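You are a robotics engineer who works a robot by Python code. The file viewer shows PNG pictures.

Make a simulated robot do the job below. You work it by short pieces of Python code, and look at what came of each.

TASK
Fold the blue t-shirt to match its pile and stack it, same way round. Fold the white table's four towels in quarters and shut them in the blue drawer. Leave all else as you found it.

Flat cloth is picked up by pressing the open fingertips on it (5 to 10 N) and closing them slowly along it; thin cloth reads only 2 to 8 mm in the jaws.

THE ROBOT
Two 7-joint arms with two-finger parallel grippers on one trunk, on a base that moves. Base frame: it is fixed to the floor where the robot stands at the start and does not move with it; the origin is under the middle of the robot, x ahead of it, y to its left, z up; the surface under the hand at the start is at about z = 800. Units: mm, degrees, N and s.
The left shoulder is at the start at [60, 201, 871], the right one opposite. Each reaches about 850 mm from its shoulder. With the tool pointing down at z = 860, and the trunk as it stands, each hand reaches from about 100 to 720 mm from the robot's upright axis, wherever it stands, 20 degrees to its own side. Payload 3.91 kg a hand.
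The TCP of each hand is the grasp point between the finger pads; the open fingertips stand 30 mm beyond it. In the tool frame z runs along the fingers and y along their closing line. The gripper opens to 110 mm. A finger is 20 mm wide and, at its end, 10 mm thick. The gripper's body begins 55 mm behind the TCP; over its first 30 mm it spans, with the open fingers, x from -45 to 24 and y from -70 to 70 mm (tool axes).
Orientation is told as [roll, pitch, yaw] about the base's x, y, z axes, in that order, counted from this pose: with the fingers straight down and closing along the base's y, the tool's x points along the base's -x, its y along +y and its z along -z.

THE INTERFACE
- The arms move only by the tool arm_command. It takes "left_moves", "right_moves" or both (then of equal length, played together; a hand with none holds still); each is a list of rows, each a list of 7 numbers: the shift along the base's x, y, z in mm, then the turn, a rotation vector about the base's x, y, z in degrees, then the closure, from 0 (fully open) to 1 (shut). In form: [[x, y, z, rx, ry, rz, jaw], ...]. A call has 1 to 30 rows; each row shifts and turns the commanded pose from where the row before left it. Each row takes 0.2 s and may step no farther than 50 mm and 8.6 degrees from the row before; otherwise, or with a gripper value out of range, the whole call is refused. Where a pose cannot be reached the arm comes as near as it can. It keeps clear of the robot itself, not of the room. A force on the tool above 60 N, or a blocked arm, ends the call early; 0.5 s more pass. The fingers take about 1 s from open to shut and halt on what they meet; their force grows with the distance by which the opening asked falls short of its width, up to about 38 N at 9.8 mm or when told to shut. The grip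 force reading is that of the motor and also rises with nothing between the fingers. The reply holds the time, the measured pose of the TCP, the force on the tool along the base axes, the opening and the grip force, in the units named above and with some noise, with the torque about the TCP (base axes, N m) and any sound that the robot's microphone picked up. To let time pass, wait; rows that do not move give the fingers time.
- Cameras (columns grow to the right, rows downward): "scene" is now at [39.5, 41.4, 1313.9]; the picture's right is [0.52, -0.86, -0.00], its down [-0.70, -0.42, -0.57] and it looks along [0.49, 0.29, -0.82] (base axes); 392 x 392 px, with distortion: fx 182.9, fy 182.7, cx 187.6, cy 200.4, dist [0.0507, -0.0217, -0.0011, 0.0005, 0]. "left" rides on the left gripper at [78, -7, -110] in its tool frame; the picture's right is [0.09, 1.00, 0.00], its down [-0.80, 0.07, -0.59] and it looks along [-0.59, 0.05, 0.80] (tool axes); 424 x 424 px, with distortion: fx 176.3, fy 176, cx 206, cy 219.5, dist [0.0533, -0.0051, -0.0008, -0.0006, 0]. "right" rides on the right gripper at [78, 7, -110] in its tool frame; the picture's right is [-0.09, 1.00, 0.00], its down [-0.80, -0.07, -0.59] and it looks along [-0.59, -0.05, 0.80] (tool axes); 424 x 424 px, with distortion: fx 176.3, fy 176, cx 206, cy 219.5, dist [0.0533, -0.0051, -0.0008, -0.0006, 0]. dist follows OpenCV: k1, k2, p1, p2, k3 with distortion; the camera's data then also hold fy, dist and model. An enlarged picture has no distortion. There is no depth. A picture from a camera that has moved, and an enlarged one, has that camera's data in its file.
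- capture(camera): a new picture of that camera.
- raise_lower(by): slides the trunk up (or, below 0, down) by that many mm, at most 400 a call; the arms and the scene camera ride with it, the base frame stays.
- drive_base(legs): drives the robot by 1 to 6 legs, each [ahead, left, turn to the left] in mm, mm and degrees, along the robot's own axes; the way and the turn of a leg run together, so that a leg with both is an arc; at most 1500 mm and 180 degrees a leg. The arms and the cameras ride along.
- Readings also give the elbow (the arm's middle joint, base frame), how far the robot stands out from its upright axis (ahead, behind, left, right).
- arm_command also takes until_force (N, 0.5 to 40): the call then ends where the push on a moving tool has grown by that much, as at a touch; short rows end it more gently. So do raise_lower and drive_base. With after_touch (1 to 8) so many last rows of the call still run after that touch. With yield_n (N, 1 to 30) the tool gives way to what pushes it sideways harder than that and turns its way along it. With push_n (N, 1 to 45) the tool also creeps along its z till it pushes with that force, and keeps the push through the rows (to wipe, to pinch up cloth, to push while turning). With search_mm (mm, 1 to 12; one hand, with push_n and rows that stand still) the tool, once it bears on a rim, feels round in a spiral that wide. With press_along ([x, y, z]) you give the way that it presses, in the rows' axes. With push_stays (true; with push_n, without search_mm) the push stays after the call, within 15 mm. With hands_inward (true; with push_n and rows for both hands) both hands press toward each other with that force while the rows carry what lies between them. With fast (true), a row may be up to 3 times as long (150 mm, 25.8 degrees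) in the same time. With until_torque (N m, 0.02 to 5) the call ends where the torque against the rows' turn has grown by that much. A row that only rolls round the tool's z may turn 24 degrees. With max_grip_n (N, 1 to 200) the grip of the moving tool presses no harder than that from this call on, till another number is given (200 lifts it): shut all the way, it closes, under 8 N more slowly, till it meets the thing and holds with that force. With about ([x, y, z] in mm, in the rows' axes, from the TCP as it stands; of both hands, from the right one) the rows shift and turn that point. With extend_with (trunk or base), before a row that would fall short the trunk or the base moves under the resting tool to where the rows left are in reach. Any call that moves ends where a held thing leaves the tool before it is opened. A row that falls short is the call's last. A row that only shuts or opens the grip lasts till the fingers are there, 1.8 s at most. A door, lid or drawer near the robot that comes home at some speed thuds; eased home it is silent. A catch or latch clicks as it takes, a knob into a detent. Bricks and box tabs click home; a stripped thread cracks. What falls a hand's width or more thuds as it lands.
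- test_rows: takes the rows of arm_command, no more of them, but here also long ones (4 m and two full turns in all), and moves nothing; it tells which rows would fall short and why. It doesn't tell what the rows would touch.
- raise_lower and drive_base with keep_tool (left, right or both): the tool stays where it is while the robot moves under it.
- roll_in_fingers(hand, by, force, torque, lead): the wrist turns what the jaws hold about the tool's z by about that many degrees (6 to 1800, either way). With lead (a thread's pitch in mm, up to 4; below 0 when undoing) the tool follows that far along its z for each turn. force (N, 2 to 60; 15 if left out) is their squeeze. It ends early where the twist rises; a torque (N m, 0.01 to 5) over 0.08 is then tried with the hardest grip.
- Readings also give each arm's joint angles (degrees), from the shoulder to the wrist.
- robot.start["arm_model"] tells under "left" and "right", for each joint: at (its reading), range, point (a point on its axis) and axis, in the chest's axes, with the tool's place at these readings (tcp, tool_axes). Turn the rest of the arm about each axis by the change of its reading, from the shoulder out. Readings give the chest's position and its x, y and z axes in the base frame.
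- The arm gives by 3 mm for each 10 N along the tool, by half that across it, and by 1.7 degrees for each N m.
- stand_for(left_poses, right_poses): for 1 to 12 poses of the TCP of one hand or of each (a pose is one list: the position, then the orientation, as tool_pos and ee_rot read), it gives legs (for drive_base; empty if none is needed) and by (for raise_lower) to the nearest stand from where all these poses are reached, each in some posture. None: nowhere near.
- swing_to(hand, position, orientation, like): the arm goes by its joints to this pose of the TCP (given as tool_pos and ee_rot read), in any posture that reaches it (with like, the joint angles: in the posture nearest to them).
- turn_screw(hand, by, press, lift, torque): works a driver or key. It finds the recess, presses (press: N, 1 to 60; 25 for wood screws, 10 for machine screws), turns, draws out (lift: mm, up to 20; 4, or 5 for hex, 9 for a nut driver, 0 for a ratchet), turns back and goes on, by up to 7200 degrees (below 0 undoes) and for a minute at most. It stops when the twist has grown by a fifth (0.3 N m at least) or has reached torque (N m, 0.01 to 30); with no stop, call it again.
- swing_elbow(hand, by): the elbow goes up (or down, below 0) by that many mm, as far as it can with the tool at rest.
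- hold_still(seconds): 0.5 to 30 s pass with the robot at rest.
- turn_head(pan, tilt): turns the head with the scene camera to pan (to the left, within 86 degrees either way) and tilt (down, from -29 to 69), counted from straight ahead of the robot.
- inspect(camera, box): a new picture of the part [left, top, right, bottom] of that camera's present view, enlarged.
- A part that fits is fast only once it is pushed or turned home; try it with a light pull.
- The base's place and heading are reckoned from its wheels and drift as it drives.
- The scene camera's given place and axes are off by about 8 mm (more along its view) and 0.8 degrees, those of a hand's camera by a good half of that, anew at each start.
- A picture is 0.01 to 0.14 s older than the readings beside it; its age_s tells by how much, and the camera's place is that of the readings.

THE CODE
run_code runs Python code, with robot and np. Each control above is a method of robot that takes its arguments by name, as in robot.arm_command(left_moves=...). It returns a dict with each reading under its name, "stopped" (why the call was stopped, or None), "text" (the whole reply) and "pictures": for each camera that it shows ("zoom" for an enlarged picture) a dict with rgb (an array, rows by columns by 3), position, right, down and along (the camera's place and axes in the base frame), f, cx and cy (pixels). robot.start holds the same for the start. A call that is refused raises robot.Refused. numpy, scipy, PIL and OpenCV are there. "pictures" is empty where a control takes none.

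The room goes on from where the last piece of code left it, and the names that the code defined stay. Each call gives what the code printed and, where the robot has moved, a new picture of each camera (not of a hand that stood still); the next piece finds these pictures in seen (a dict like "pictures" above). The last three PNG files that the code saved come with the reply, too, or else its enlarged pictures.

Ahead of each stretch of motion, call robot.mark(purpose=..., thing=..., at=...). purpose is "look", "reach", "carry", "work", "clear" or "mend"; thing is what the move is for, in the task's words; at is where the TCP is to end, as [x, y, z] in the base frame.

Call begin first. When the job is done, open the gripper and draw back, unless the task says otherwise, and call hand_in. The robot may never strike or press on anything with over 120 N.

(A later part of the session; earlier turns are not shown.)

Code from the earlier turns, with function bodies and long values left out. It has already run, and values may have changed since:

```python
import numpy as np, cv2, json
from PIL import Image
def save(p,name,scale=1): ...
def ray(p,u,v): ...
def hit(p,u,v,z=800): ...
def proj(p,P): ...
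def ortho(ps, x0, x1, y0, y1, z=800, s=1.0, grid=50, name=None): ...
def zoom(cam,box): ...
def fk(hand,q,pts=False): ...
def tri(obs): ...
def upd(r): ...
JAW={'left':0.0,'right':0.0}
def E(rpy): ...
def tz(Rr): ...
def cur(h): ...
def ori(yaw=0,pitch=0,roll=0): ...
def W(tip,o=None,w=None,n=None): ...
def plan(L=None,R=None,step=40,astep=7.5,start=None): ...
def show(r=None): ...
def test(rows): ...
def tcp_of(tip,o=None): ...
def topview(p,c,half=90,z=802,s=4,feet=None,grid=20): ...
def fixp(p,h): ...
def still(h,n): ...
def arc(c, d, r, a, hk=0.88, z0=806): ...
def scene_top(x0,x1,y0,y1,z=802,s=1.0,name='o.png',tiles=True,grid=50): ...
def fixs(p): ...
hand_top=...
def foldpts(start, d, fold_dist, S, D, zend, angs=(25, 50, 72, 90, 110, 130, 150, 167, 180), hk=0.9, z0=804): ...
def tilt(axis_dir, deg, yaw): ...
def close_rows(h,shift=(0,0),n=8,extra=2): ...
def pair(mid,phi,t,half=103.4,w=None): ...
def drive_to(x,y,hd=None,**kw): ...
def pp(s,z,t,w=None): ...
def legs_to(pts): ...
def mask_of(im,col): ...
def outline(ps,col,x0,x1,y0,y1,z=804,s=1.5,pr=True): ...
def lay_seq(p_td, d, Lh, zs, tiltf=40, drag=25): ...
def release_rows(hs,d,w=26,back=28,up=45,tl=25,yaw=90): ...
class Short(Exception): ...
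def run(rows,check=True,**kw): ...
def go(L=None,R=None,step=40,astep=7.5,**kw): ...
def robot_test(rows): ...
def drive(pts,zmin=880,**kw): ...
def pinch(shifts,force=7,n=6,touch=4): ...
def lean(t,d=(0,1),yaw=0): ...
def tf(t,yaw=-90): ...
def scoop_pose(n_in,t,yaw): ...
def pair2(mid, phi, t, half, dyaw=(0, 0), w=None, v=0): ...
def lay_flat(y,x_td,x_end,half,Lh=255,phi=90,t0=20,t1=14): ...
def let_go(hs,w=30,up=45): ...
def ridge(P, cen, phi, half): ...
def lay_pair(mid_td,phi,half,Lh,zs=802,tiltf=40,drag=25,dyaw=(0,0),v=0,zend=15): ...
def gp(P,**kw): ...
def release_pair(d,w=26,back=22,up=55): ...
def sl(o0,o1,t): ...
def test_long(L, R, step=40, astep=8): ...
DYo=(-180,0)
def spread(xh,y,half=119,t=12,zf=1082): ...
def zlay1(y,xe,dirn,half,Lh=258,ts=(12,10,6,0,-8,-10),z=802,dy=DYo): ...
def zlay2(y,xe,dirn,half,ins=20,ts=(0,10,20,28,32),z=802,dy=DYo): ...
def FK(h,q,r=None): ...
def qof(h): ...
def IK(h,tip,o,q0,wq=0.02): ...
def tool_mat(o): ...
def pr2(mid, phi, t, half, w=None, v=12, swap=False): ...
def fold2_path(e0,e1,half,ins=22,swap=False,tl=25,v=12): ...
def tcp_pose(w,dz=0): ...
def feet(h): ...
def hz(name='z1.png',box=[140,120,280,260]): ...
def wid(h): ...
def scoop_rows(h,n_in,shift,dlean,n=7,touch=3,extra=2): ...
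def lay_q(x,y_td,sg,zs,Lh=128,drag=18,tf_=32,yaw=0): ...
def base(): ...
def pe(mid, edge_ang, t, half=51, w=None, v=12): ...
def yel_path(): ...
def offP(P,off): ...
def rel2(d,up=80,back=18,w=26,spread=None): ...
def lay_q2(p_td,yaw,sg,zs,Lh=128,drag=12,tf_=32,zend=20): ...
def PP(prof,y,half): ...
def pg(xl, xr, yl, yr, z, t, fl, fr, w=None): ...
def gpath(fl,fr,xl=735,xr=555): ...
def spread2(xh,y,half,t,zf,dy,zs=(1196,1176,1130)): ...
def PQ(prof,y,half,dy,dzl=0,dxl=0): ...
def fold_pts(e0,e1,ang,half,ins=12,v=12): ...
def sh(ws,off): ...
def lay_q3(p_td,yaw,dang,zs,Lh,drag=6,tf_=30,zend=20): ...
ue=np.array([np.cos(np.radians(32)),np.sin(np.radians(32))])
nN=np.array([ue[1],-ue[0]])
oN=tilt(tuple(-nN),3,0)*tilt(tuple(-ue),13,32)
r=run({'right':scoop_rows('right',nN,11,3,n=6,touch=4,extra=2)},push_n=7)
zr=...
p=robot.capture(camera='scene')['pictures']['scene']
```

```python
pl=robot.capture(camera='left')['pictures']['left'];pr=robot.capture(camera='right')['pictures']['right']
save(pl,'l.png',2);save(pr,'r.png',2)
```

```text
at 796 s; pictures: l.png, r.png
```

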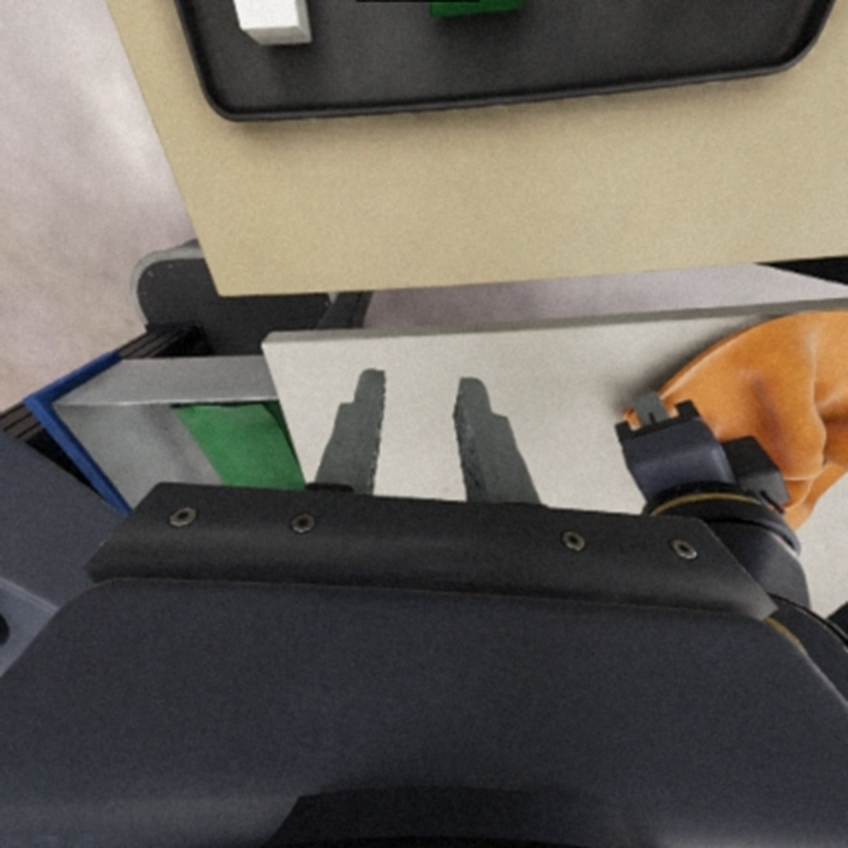

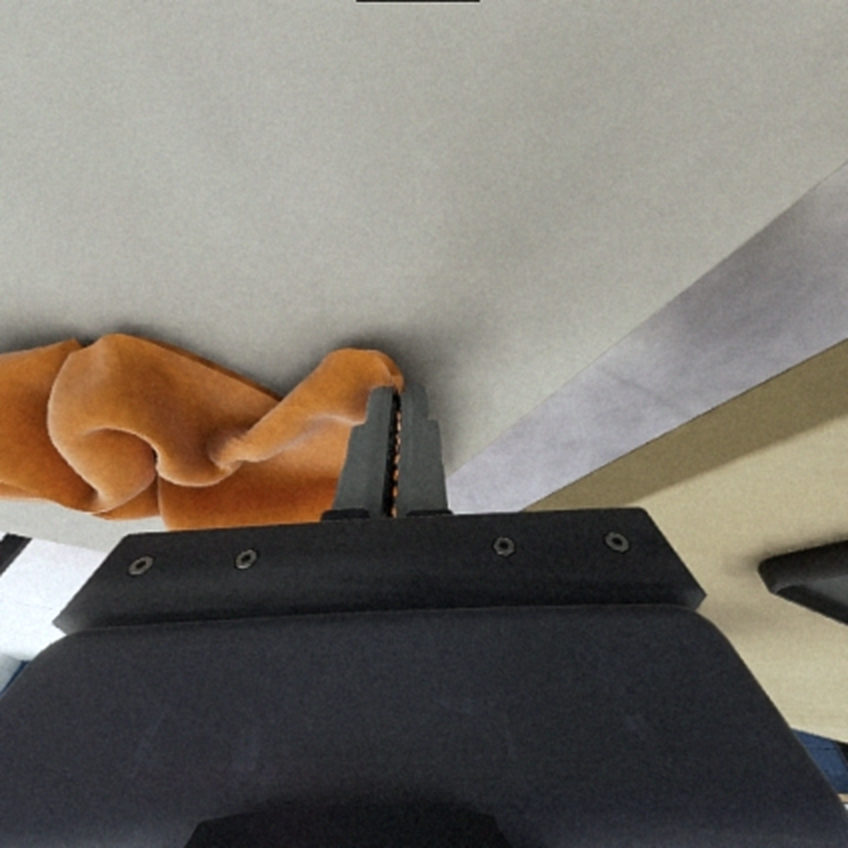

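```python
a=np.radians(45);oD=tilt((-np.cos(a),-np.sin(a)),12,48)
robot.mark(purpose='carry',thing='orange towel',at=[556,156,857])
go(None,[W((680,280,828),sl(cur('right')[1],oD,0.7)),W((560,160,828),oD)],step=22)
scene_top(400,1100,-100,560,803,1.3)
```

```text
t 799.6 stopped: None base [162.6, 257.1, -0.3]
  left tip [592.1 514.  976.5] rot [0.2, -0.1, -100.0] F [0.2, 0.2, 0.2] w 30.5 g 0.1 q [42, 35, 49, 109, -55, 61, -64]
  right tip [560.3 159.1 828.7] rot [-0.4, -11.7, 47.9] F [0.3, 0.1, -0.1] w 2.5 g 37.4 q [-19, 55, -14, 120, -66, 2, 28]
at 800 s; pictures: scene, right, o.png
```

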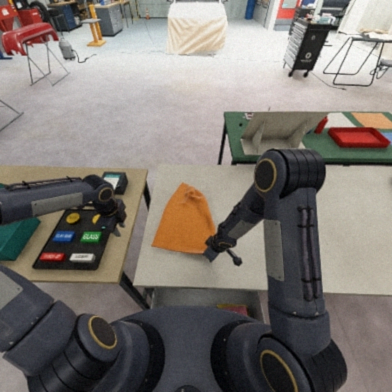

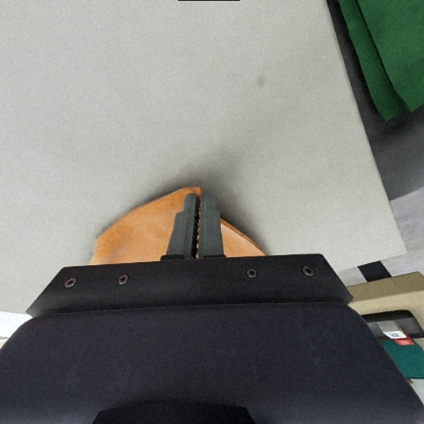

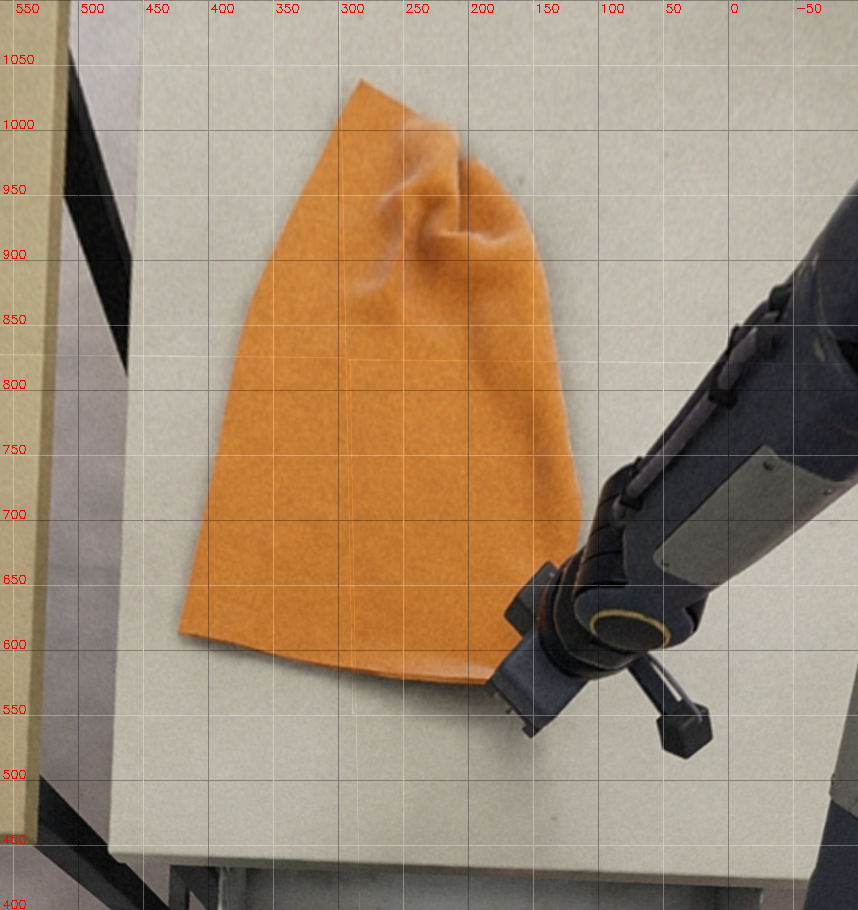

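```python
hand_top((610,380),None,half=110,z=805,s=4)
```

```text
at 800 s; pictures: o1.png
```

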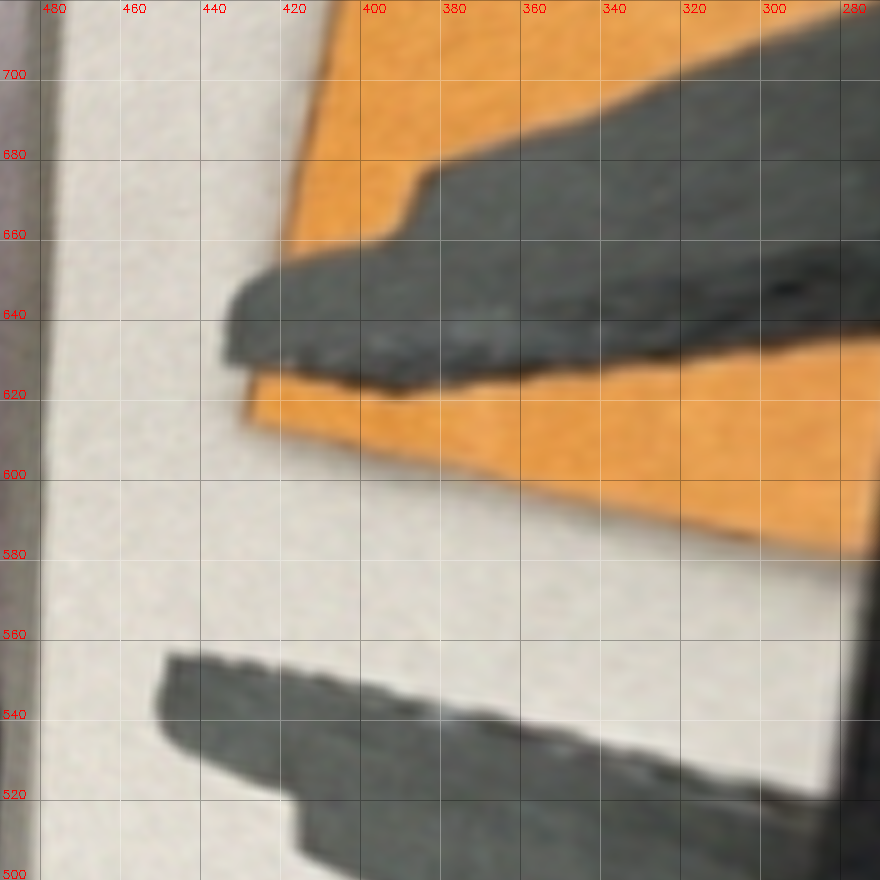

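```python
nF=np.array([0.97,-0.243]);oF=scoop_pose(nF,3,-104)
robot.mark(purpose='reach',thing='orange towel corner',at=[612,411,838])
go([W((606,435,900),oF,32),W((613,411,830),oF,32)],None,step=35)
hand_top((612,410),None,half=60,z=805,s=7,fl=[(613,411,-104,32)])
```

```text
t 801.8 stopped: None base [162.6, 257.1, -0.3]
  left tip [613.1 410.7 833. ] rot [3.0, 0.0, -103.9] F [-0.1, 0.7, 0.3] w 30.5 g 0.0 q [24, 59, 33, 107, -80, 48, -39]
  right tip [560.3 159.3 828.5] rot [-0.4, -11.6, 47.9] F [0.5, 0.0, 0.0] w 2.5 g 38.2 q [-19, 54, -14, 120, -66, 2, 28]
at 802 s; pictures: scene, left, o1.png
```

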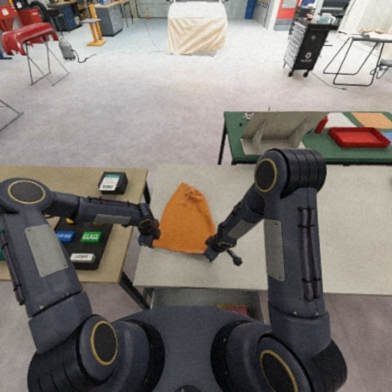

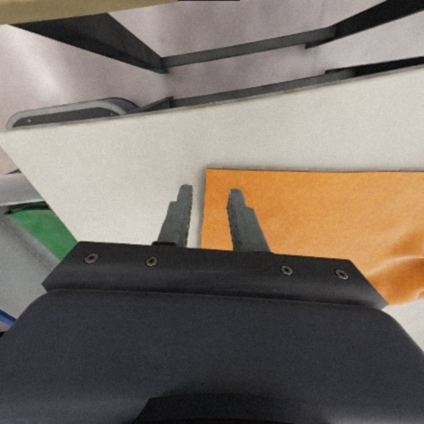

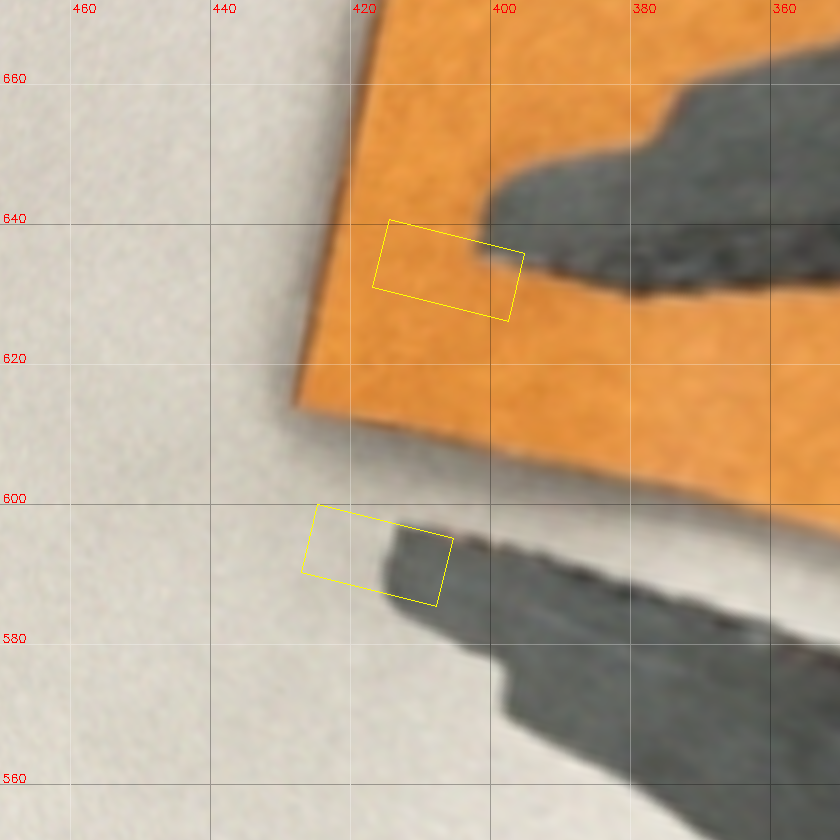

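```python
go([W((613,411,808),oF,32)],None,step=14)
r=run({'left':scoop_rows('left',nF,11,3,n=6,touch=4,extra=1)},push_n=7);show(r)
if wid('left')>1:
    p,o=cur('left');robot.mark(purpose='carry',thing='orange towel',at=[float(p[0]),float(p[1]),860])
    go([W(p+[-2,-3,26])],None,step=15)
zl=zoom('left',[130,110,290,270]);save(zl,'z1.png',1)
```

```text
t 802.5 stopped: None base [162.6, 257.1, -0.3]
  left tip [612.7 410.5 807.7] rot [3.0, 0.0, -103.9] F [0.5, 0.6, 0.2] w 30.5 g 0.1 q [24, 63, 32, 106, -83, 47, -37]
  right tip [560.5 159.3 828.5] rot [-0.4, -11.6, 47.9] F [0.4, 0.0, 0.0] w 2.5 g 37.9 q [-19, 55, -14, 120, -66, 2, 28]
t 805.2 stopped: None base [162.5, 257.1, -0.3]
  left tip [623.4 406.9 805.6] rot [6.1, 0.0, -104.3] F [-1.6, 0.3, 10.6] w 5.0 g 25.2 q [24, 63, 31, 106, -87, 44, -35]
  right tip [560.2 159.1 828.3] rot [-0.4, -11.6, 47.9] F [0.5, 0.1, 0.0] w 2.5 g 37.9 q [-19, 55, -14, 120, -66, 2, 28]
t 806.6 stopped: None base [162.6, 257.1, -0.3]
  left tip [622.  405.9 827.6] rot [6.0, 0.2, -104.2] F [0.2, 0.7, 0.3] w 2.8 g 16.9 q [23, 60, 32, 107, -84, 45, -36]
  right tip [560.4 159.3 828.6] rot [-0.4, -11.6, 47.9] F [0.5, -0.1, -0.2] w 2.5 g 37.2 q [-19, 55, -14, 120, -66, 2, 28]
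at 807 s; pictures: scene, left, z1.png
```

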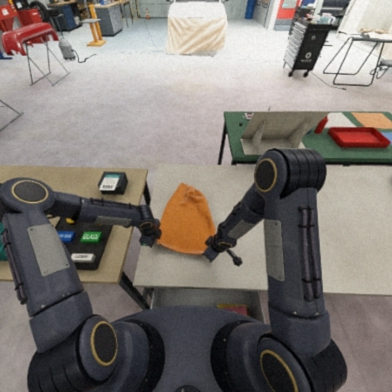

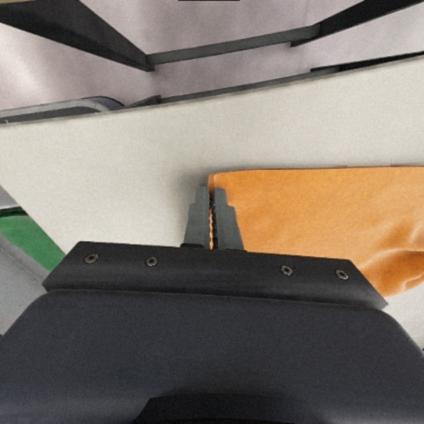

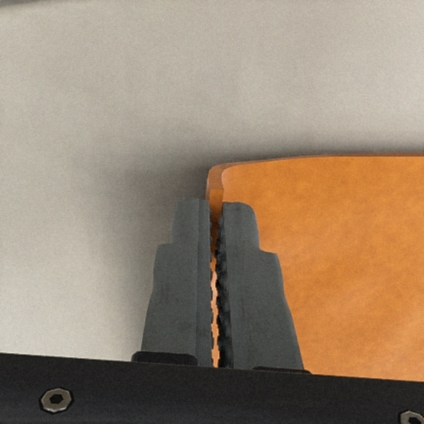

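```python
print(JAW, cur('left')[0],cur('right')[0])
def lift_plan(dx,yc,half=128):
    pl_,ol_=cur('left');pr_,or_=cur('right')
    A=pair2((575+dx,(pl_[1]+pr_[1])/2-8,930),84,10,half-1,DYo)
    A[1]['o']=sl(or_,A[1]['o'],0.65)
    L,R=PP([(560+dx,1080,15),(530+dx,1210,21),(508+dx,1292,24)],yc,half)
    return [A[0]]+L,[A[1]]+R
for dx in (0,12,25):
    L,R=lift_plan(dx,257)
    L2,R2=PP([(x+dx,z,t) for x,z,t in [(510,1274,24),(532,1250,23),(570,1228,21),(610,1200,18),(660,1155,14),(730,1088,8),(786,1024,4)]],257,128)
    print(dx,robot_test(plan(L,R,40,7))[:300]);print(test_long(L+L2,R+R2)[:300])
```

```text
{'left': 1.0, 'right': 1.0} [621.96558673 405.93171561 827.56452491] [560.39953896 159.33532703 828.61345866]
0 every row is in reach
every row is in reach
12 every row is in reach
every row is in reach
25 every row is in reach
every row is in reach
at 807 s; pictures: scene
```

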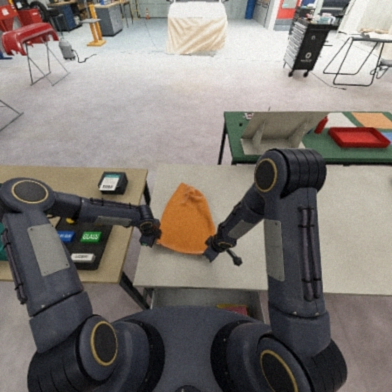

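```python
DX=20;YC=257
L,R=lift_plan(DX,YC,128)
robot.mark(purpose='work',thing='orange towel',at=[516,385,1319])
go(L,R,step=32,astep=7)
robot.hold_still(seconds=0.5)
hz('z1.png',[120,100,300,280])
save(robot.capture(camera='scene')['pictures']['scene'],'s.png',2)
```

```text
t 811.3 stopped: None base [162.6, 257.1, -0.3]
  left tip [ 527.3  384.7 1291.5] rot [23.9, -0.3, -89.8] F [-0.2, 1.8, 0.2] w 2.8 g 16.4 q [30, -12, 60, 99, -18, 76, -60]
  right tip [ 527.9  129.6 1292.6] rot [-24.0, -0.5, 90.0] F [0.1, -0.5, -1.3] w 2.5 g 38.1 q [-6, -5, 34, 99, -27, 79, -51]
at 813 s; pictures: scene, right, left, z1.png, s.png
```

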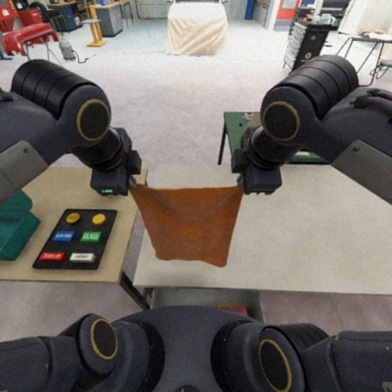

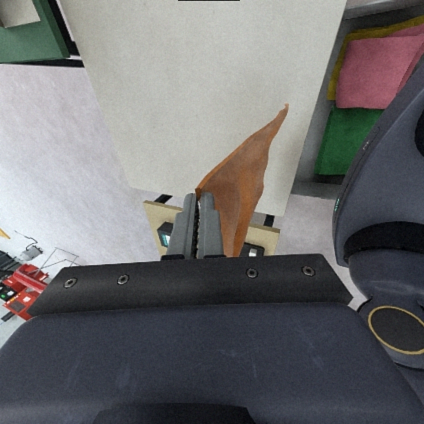

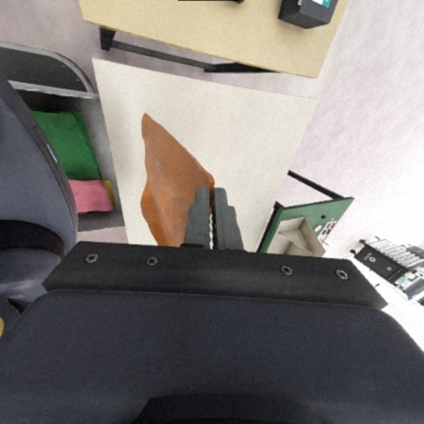

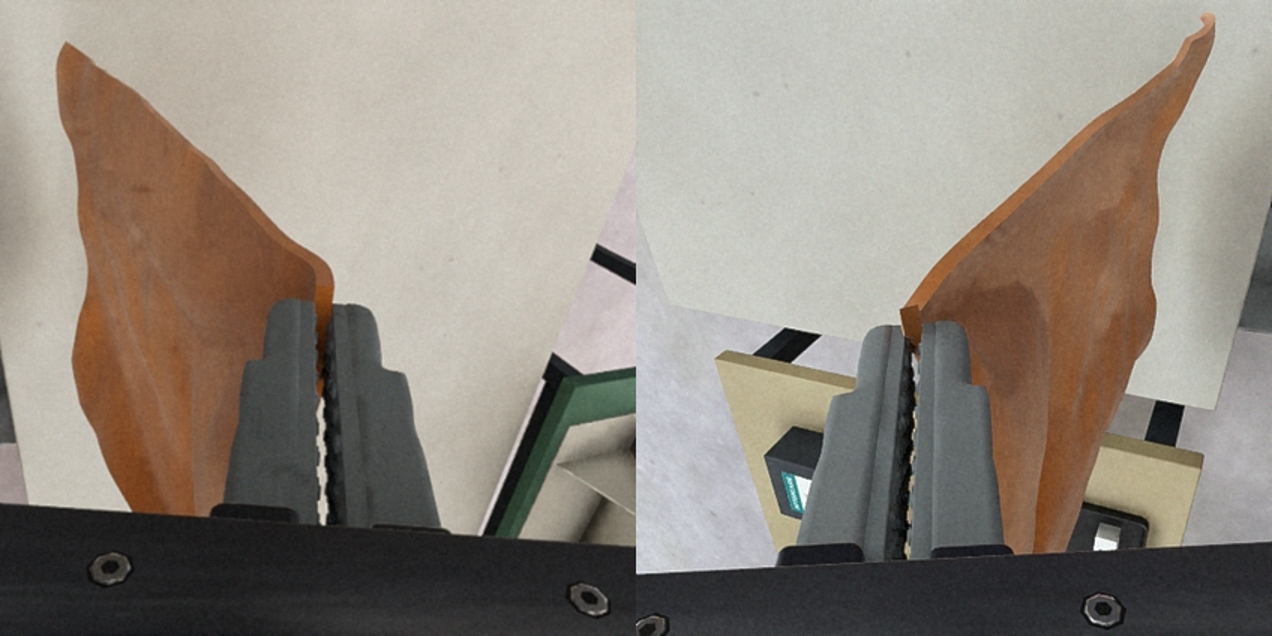

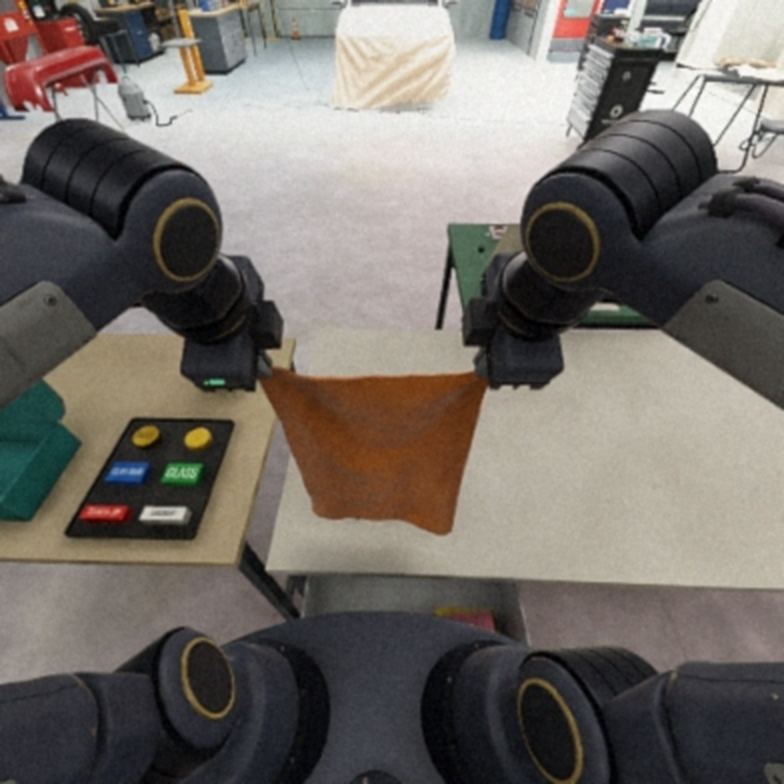

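```python
zs_=fixs(zoom('scene',[120,170,260,310]));zl=fixp(zoom('left',[110,80,230,200]),'left');zr=fixp(zoom('right',[200,70,320,190]),'right')
print(zs_['rgb'].shape,zl['rgb'].shape)
ims=[cv2.resize(np.asarray(z['rgb']).astype(np.uint8),(424,424)) for z in (zs_,zl,zr)]
Image.fromarray(np.hstack(ims)).save('z1.png')
```

```text
(392, 392, 3) (424, 424, 3)
at 816 s; pictures: z1.png
```

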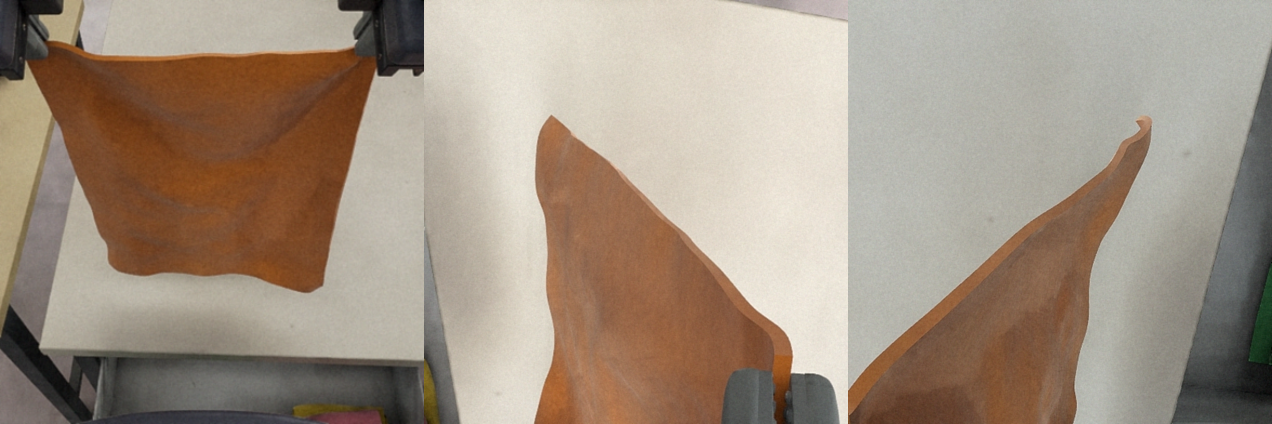

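```python
k=392/424
print(tri([(zs_,108*k,260*k),(zl,552-424,116)]))
print(tri([(zs_,323*k,285*k),(zr,1140-848,120)]))
print(cur('left')[0],cur('right')[0])
```

```text
(array([546.6, 388.8, 848. ]), [array([-0.6,  0.7]), array([1.5, 1.5])])
(array([499.7, 101.1, 880.7]), [array([-1.9, -1.9]), array([ 4.9, -4.7])])
[ 527.25467485  384.6988171  1291.47275731] [ 527.90209929  129.63916261 1292.59467982]
at 816 s; pictures: none, as the robot has not moved
```

```python
prof=[(510,1274,24),(532,1250,23),(570,1228,21),(610,1200,18),(660,1155,14),(730,1088,8),(786,1024,4)]
robot.mark(purpose='work',thing='orange towel',at=[804,385,1054])
go(*PP([(x+DX,z,t) for x,z,t in prof],YC,129),step=30,astep=6)
hand_top((560,380),(560,130),half=110,z=805,s=3)
scene_top(450,900,30,480,804,1.8)
```

```text
t 819.5 stopped: None base [162.5, 257.1, -0.3]
  left tip [ 805.5  385.9 1024.4] rot [4.2, 0.2, -90.2] F [0.1, 0.5, 0.2] w 2.8 g 17.2 q [8, 63, 46, 54, -61, 83, -58]
  right tip [ 805.3  127.7 1024.6] rot [-4.6, 0.1, 90.1] F [0.0, -0.2, 0.0] w 2.5 g 37.4 q [-1, 58, 23, 54, -42, 75, -64]
at 821 s; pictures: scene, right, left, o1.png, o.png
```

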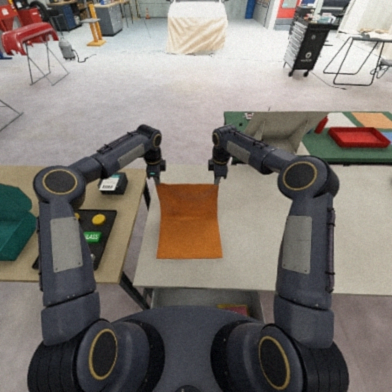

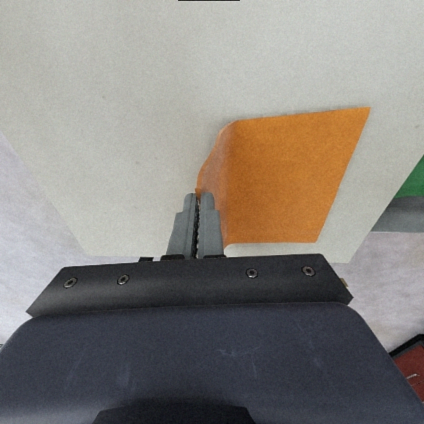

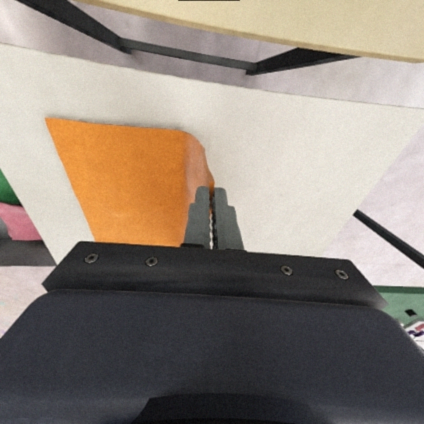

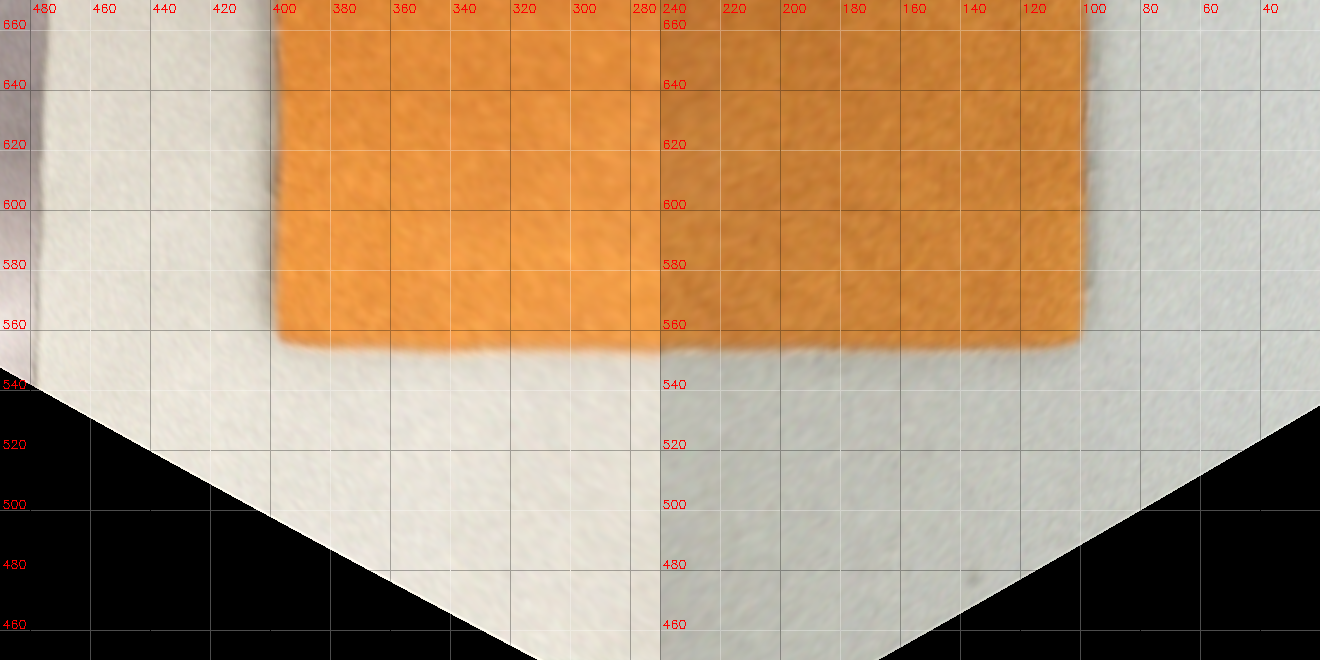

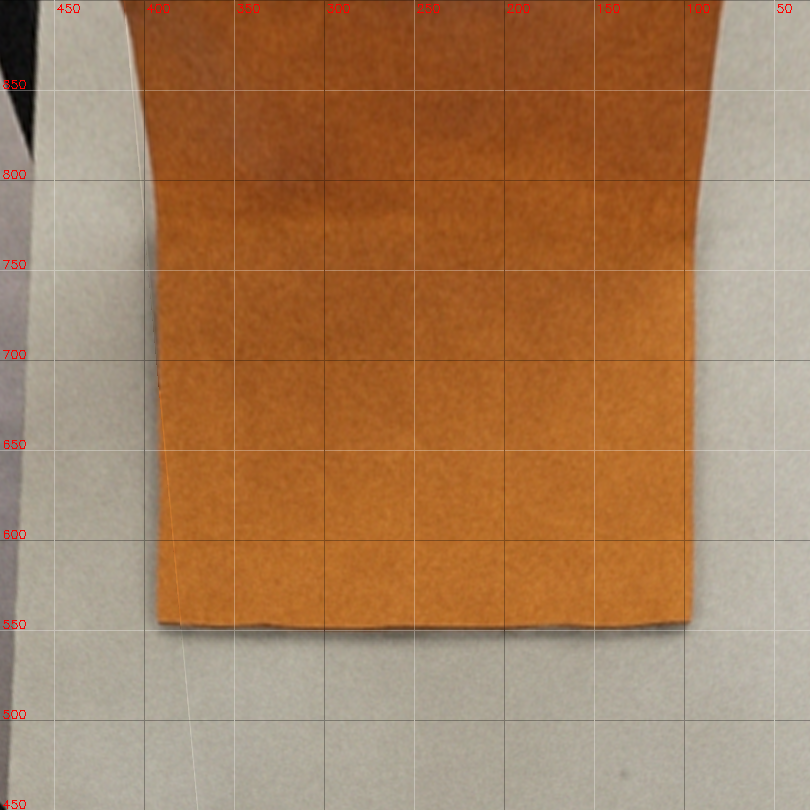

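```python
ims=[]
for h in ('left','right'):
    z=fixp(zoom(h,[160,150,260,250]),h);p,o=cur(h)
    ims.append(topview(z,(p[0],p[1]),half=40,z=p[2]+4,s=8,grid=10))
Image.fromarray(np.hstack(ims)).save('o1.png')
zs_=zoom('scene',[140,150,240,250]);save(zs_,'z1.png',2)
```

```text
at 821 s; pictures: o1.png, z1.png
```

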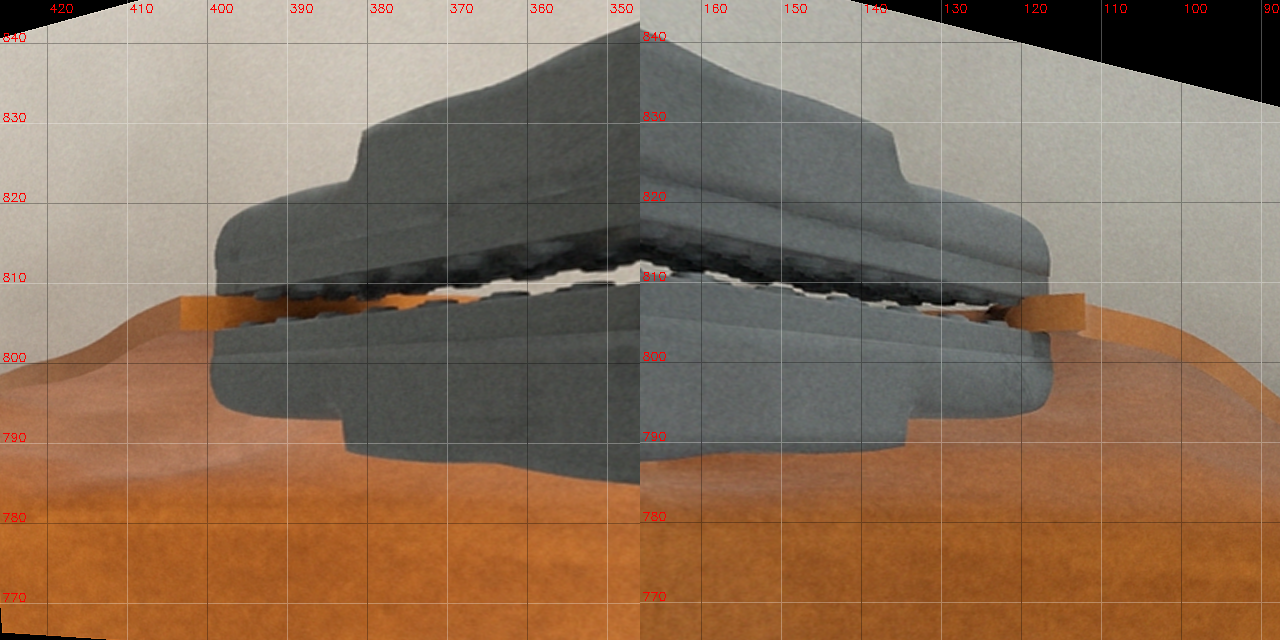

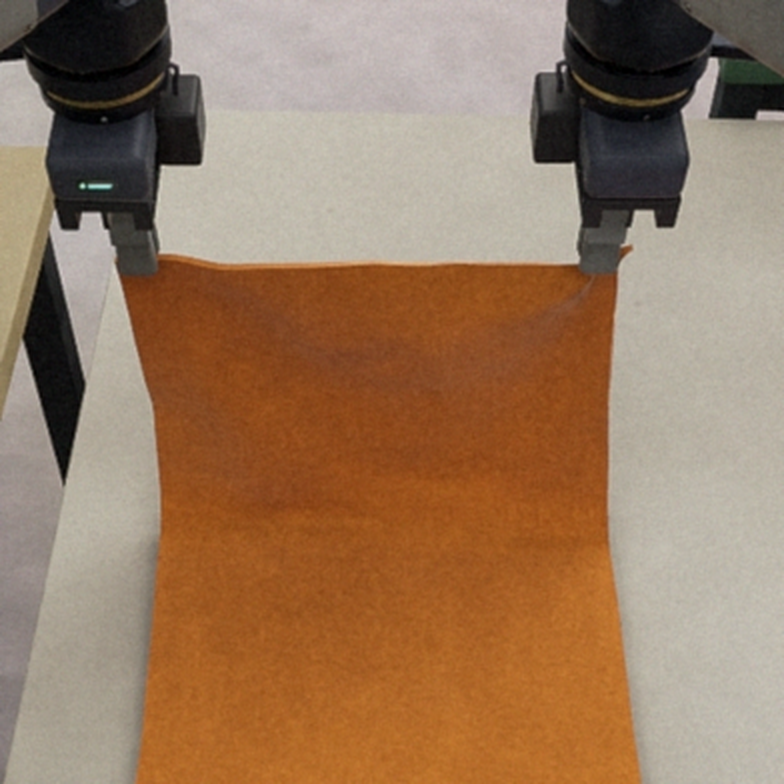

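```python
prof=[(745,1010,7),(680,996,11),(615,950,15),(565,885,19),(537,818,22)]
L,R=PP([(x+26,z,t) for x,z,t in prof],256,130.5)
for i,f in enumerate((0.2,0.5,0.8,1,1)):
    L[i]['tip']=L[i]['tip']+[3*f,0,0];R[i]['tip']=R[i]['tip']+[-3*f,0,0]
robot.mark(purpose='work',thing='orange towel',at=[555,386,846])
go(L,R,step=30,astep=6)
hand_top((575,385),(575,120),half=55,z=807,s=6)
scene_top(480,860,50,450,806,2)
```

```text
t 824.2 stopped: None base [162.6, 257.1, -0.3]
  left tip [566.9 386.6 817.7] rot [21.9, -0.3, -89.9] F [0.0, 1.1, 1.0] w 2.8 g 17.6 q [23, 64, 30, 128, -130, 54, 24]
  right tip [560.  126.  817.3] rot [-21.2, 0.1, 90.1] F [0.1, 0.0, -0.2] w 2.5 g 38.0 q [0, 58, 8, 128, -134, 37, 44]
at 824 s; pictures: scene, right, left, o1.png, o.png
```

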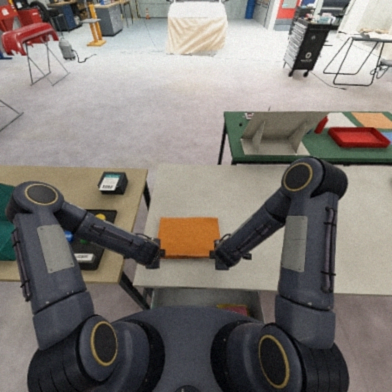

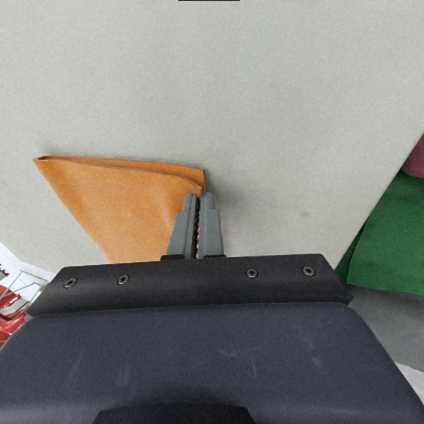

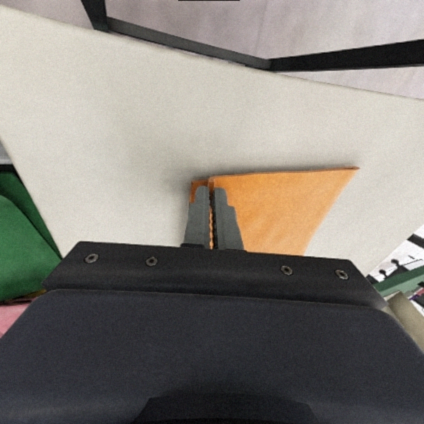

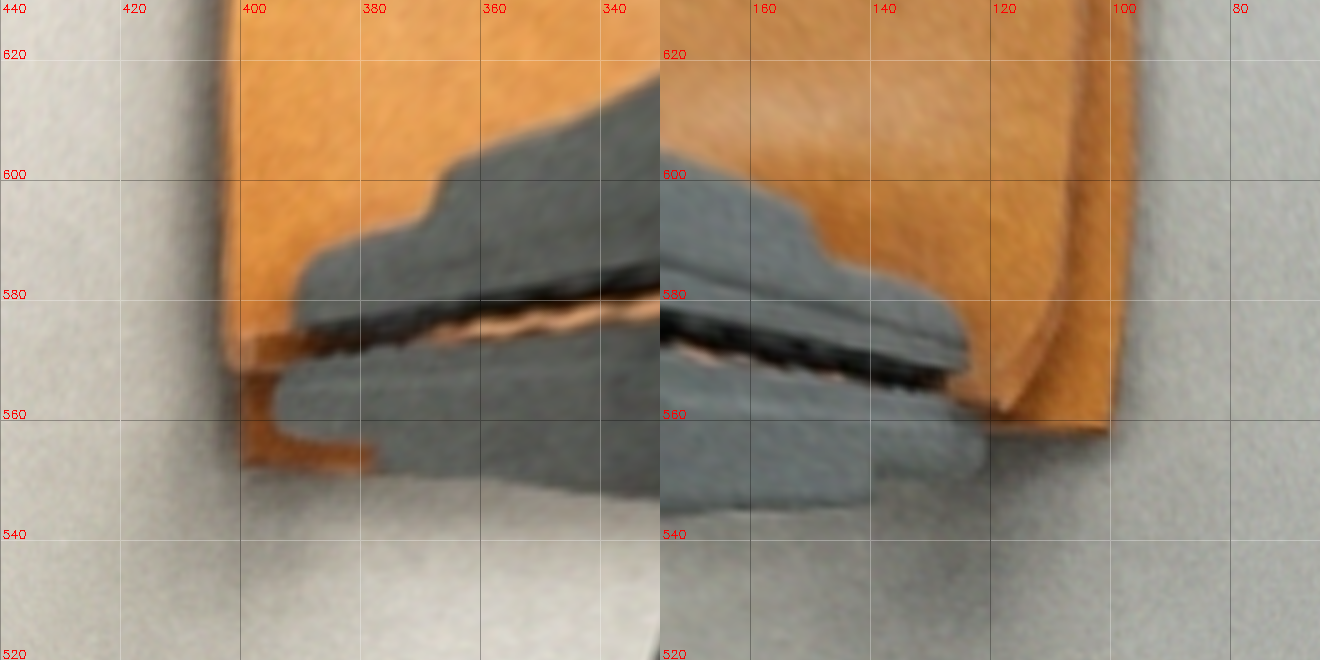

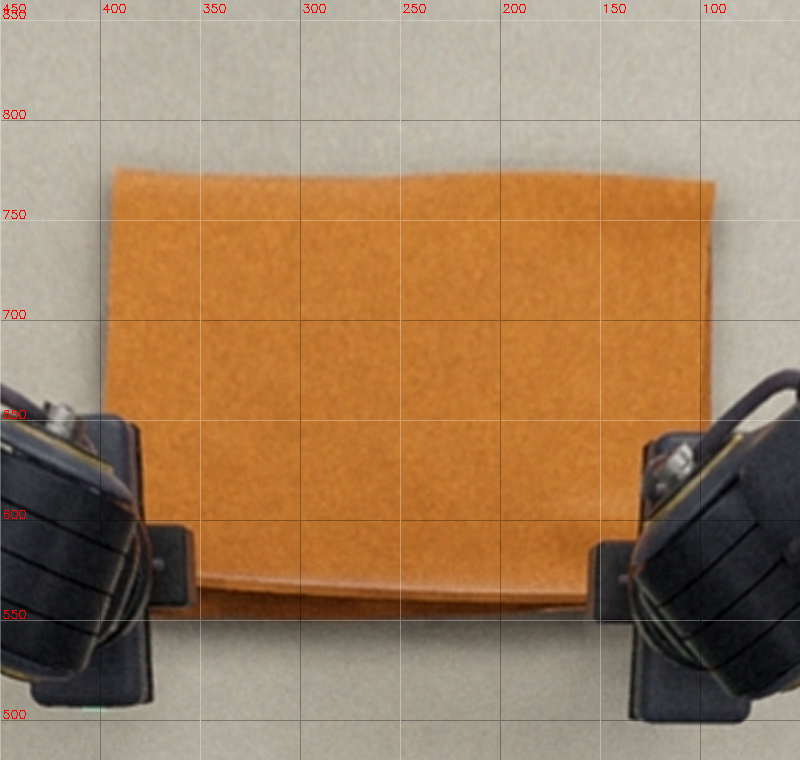

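```python
robot.mark(purpose='clear',thing='orange towel',at=[553,394,923])
go(*rel2((-1,0),up=75,back=10,w=26),step=30,astep=7)
hand_top((600,370),(600,130),half=80,z=807,s=4)
scene_top(480,860,50,450,806,2)
```

```text
t 826.4 stopped: None base [162.6, 257.1, -0.3]
  left tip [553.8 394.5 892.9] rot [0.0, 0.1, -90.0] F [0.2, 0.5, 0.0] w 28.8 g 0.0 q [22, 50, 39, 118, -72, 52, -22]
  right tip [546.4 117.8 892.7] rot [0.7, 0.2, 90.2] F [0.3, 0.0, -0.4] w 29.5 g 0.0 q [-1, 42, 11, 118, -51, 36, -35]
at 826 s; pictures: scene, right, left, o1.png, o.png
```

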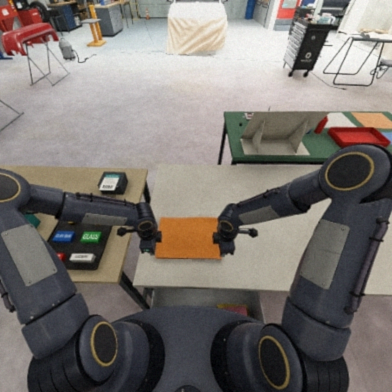

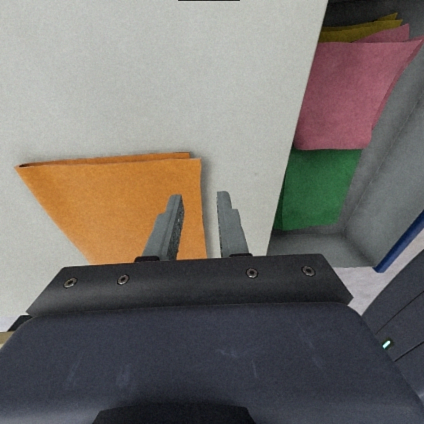

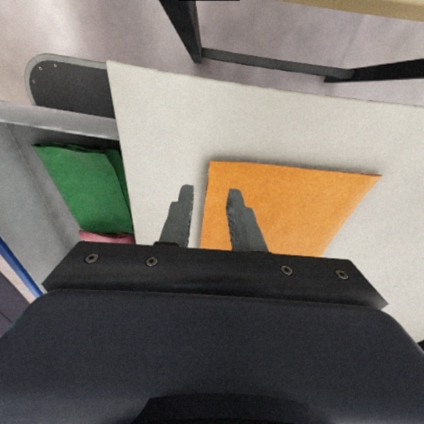

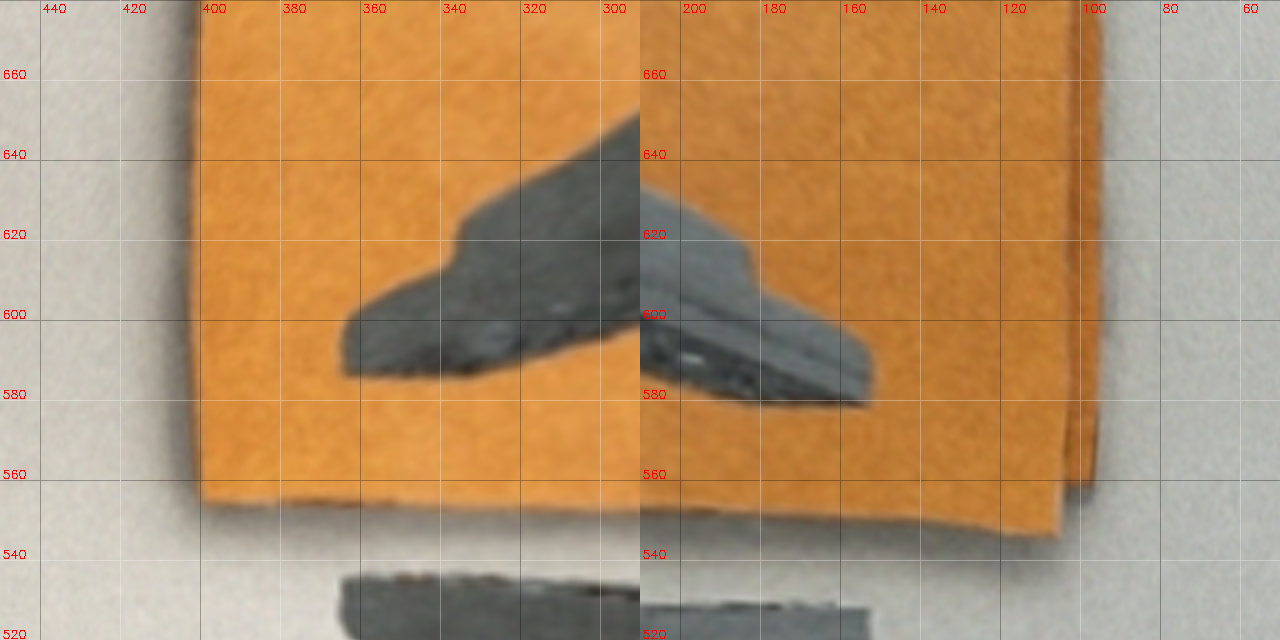

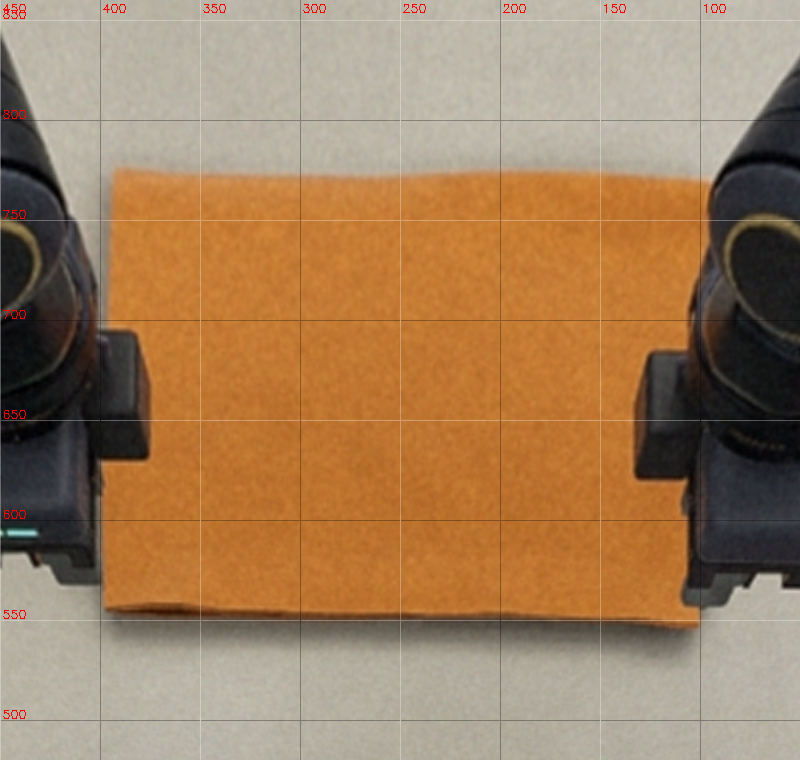

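```python
XL,XR=748,582;YE=96
P0=pg(XL,XR,YE+4,YE+6,835,-6,10,8,32)
Pm=[W((690,250,895),sl(cur('left')[1],P0[0]['o'],0.6),32),W((556,106,885),sl(cur('right')[1],P0[1]['o'],0.6),32)]
arc=[(47,868,-7),(75,900,-2),(123,921,4),(178,919,12),(228,894,19),(265,856,24),(292,823,27)]
PA=[pg(XL,XR,YE+d,YE+d,z,t,10,8) for d,z,t in arc]
allp=[Pm,P0,pg(XL,XR,YE+4,YE+6,806,-6,10,8)]+PA
print(robot_test(plan([p[0] for p in [Pm,P0]],[p[1] for p in [Pm,P0]],35,7))[:400])
print(test_long([p[0] for p in allp],[p[1] for p in allp])[:600])
```

```text
every row is in reach
every row is in reach
at 826 s; pictures: scene
```

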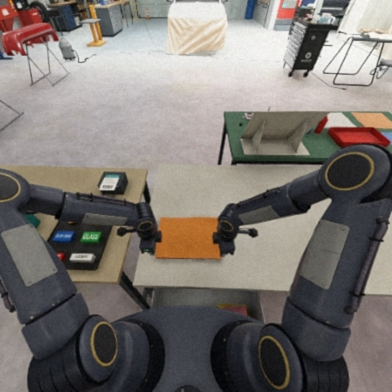

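```python
robot.mark(purpose='reach',thing='orange towel',at=[743,97,864])
gp([Pm,P0],step=35,astep=7.5)
hand_top((748,105),(582,105),half=50,z=807,s=6.4,fl=[(XL,YE+4,0,32)],fr=[(XR,YE+6,0,32)])
```

```text
t 830.1 stopped: None base [162.6, 257.1, -0.3]
  left tip [747.8 100.2 834.9] rot [-6.2, 9.9, 178.9] F [-0.1, 1.0, 0.2] w 31.8 g 0.1 q [-22, 97, 42, 35, -77, 74, -122]
  right tip [581.8 101.4 834.6] rot [6.0, -7.9, -1.0] F [0.2, 0.3, -0.2] w 32.5 g 0.1 q [-12, 51, -15, 117, -28, 6, 29]
at 830 s; pictures: scene, right, left, o1.png
```

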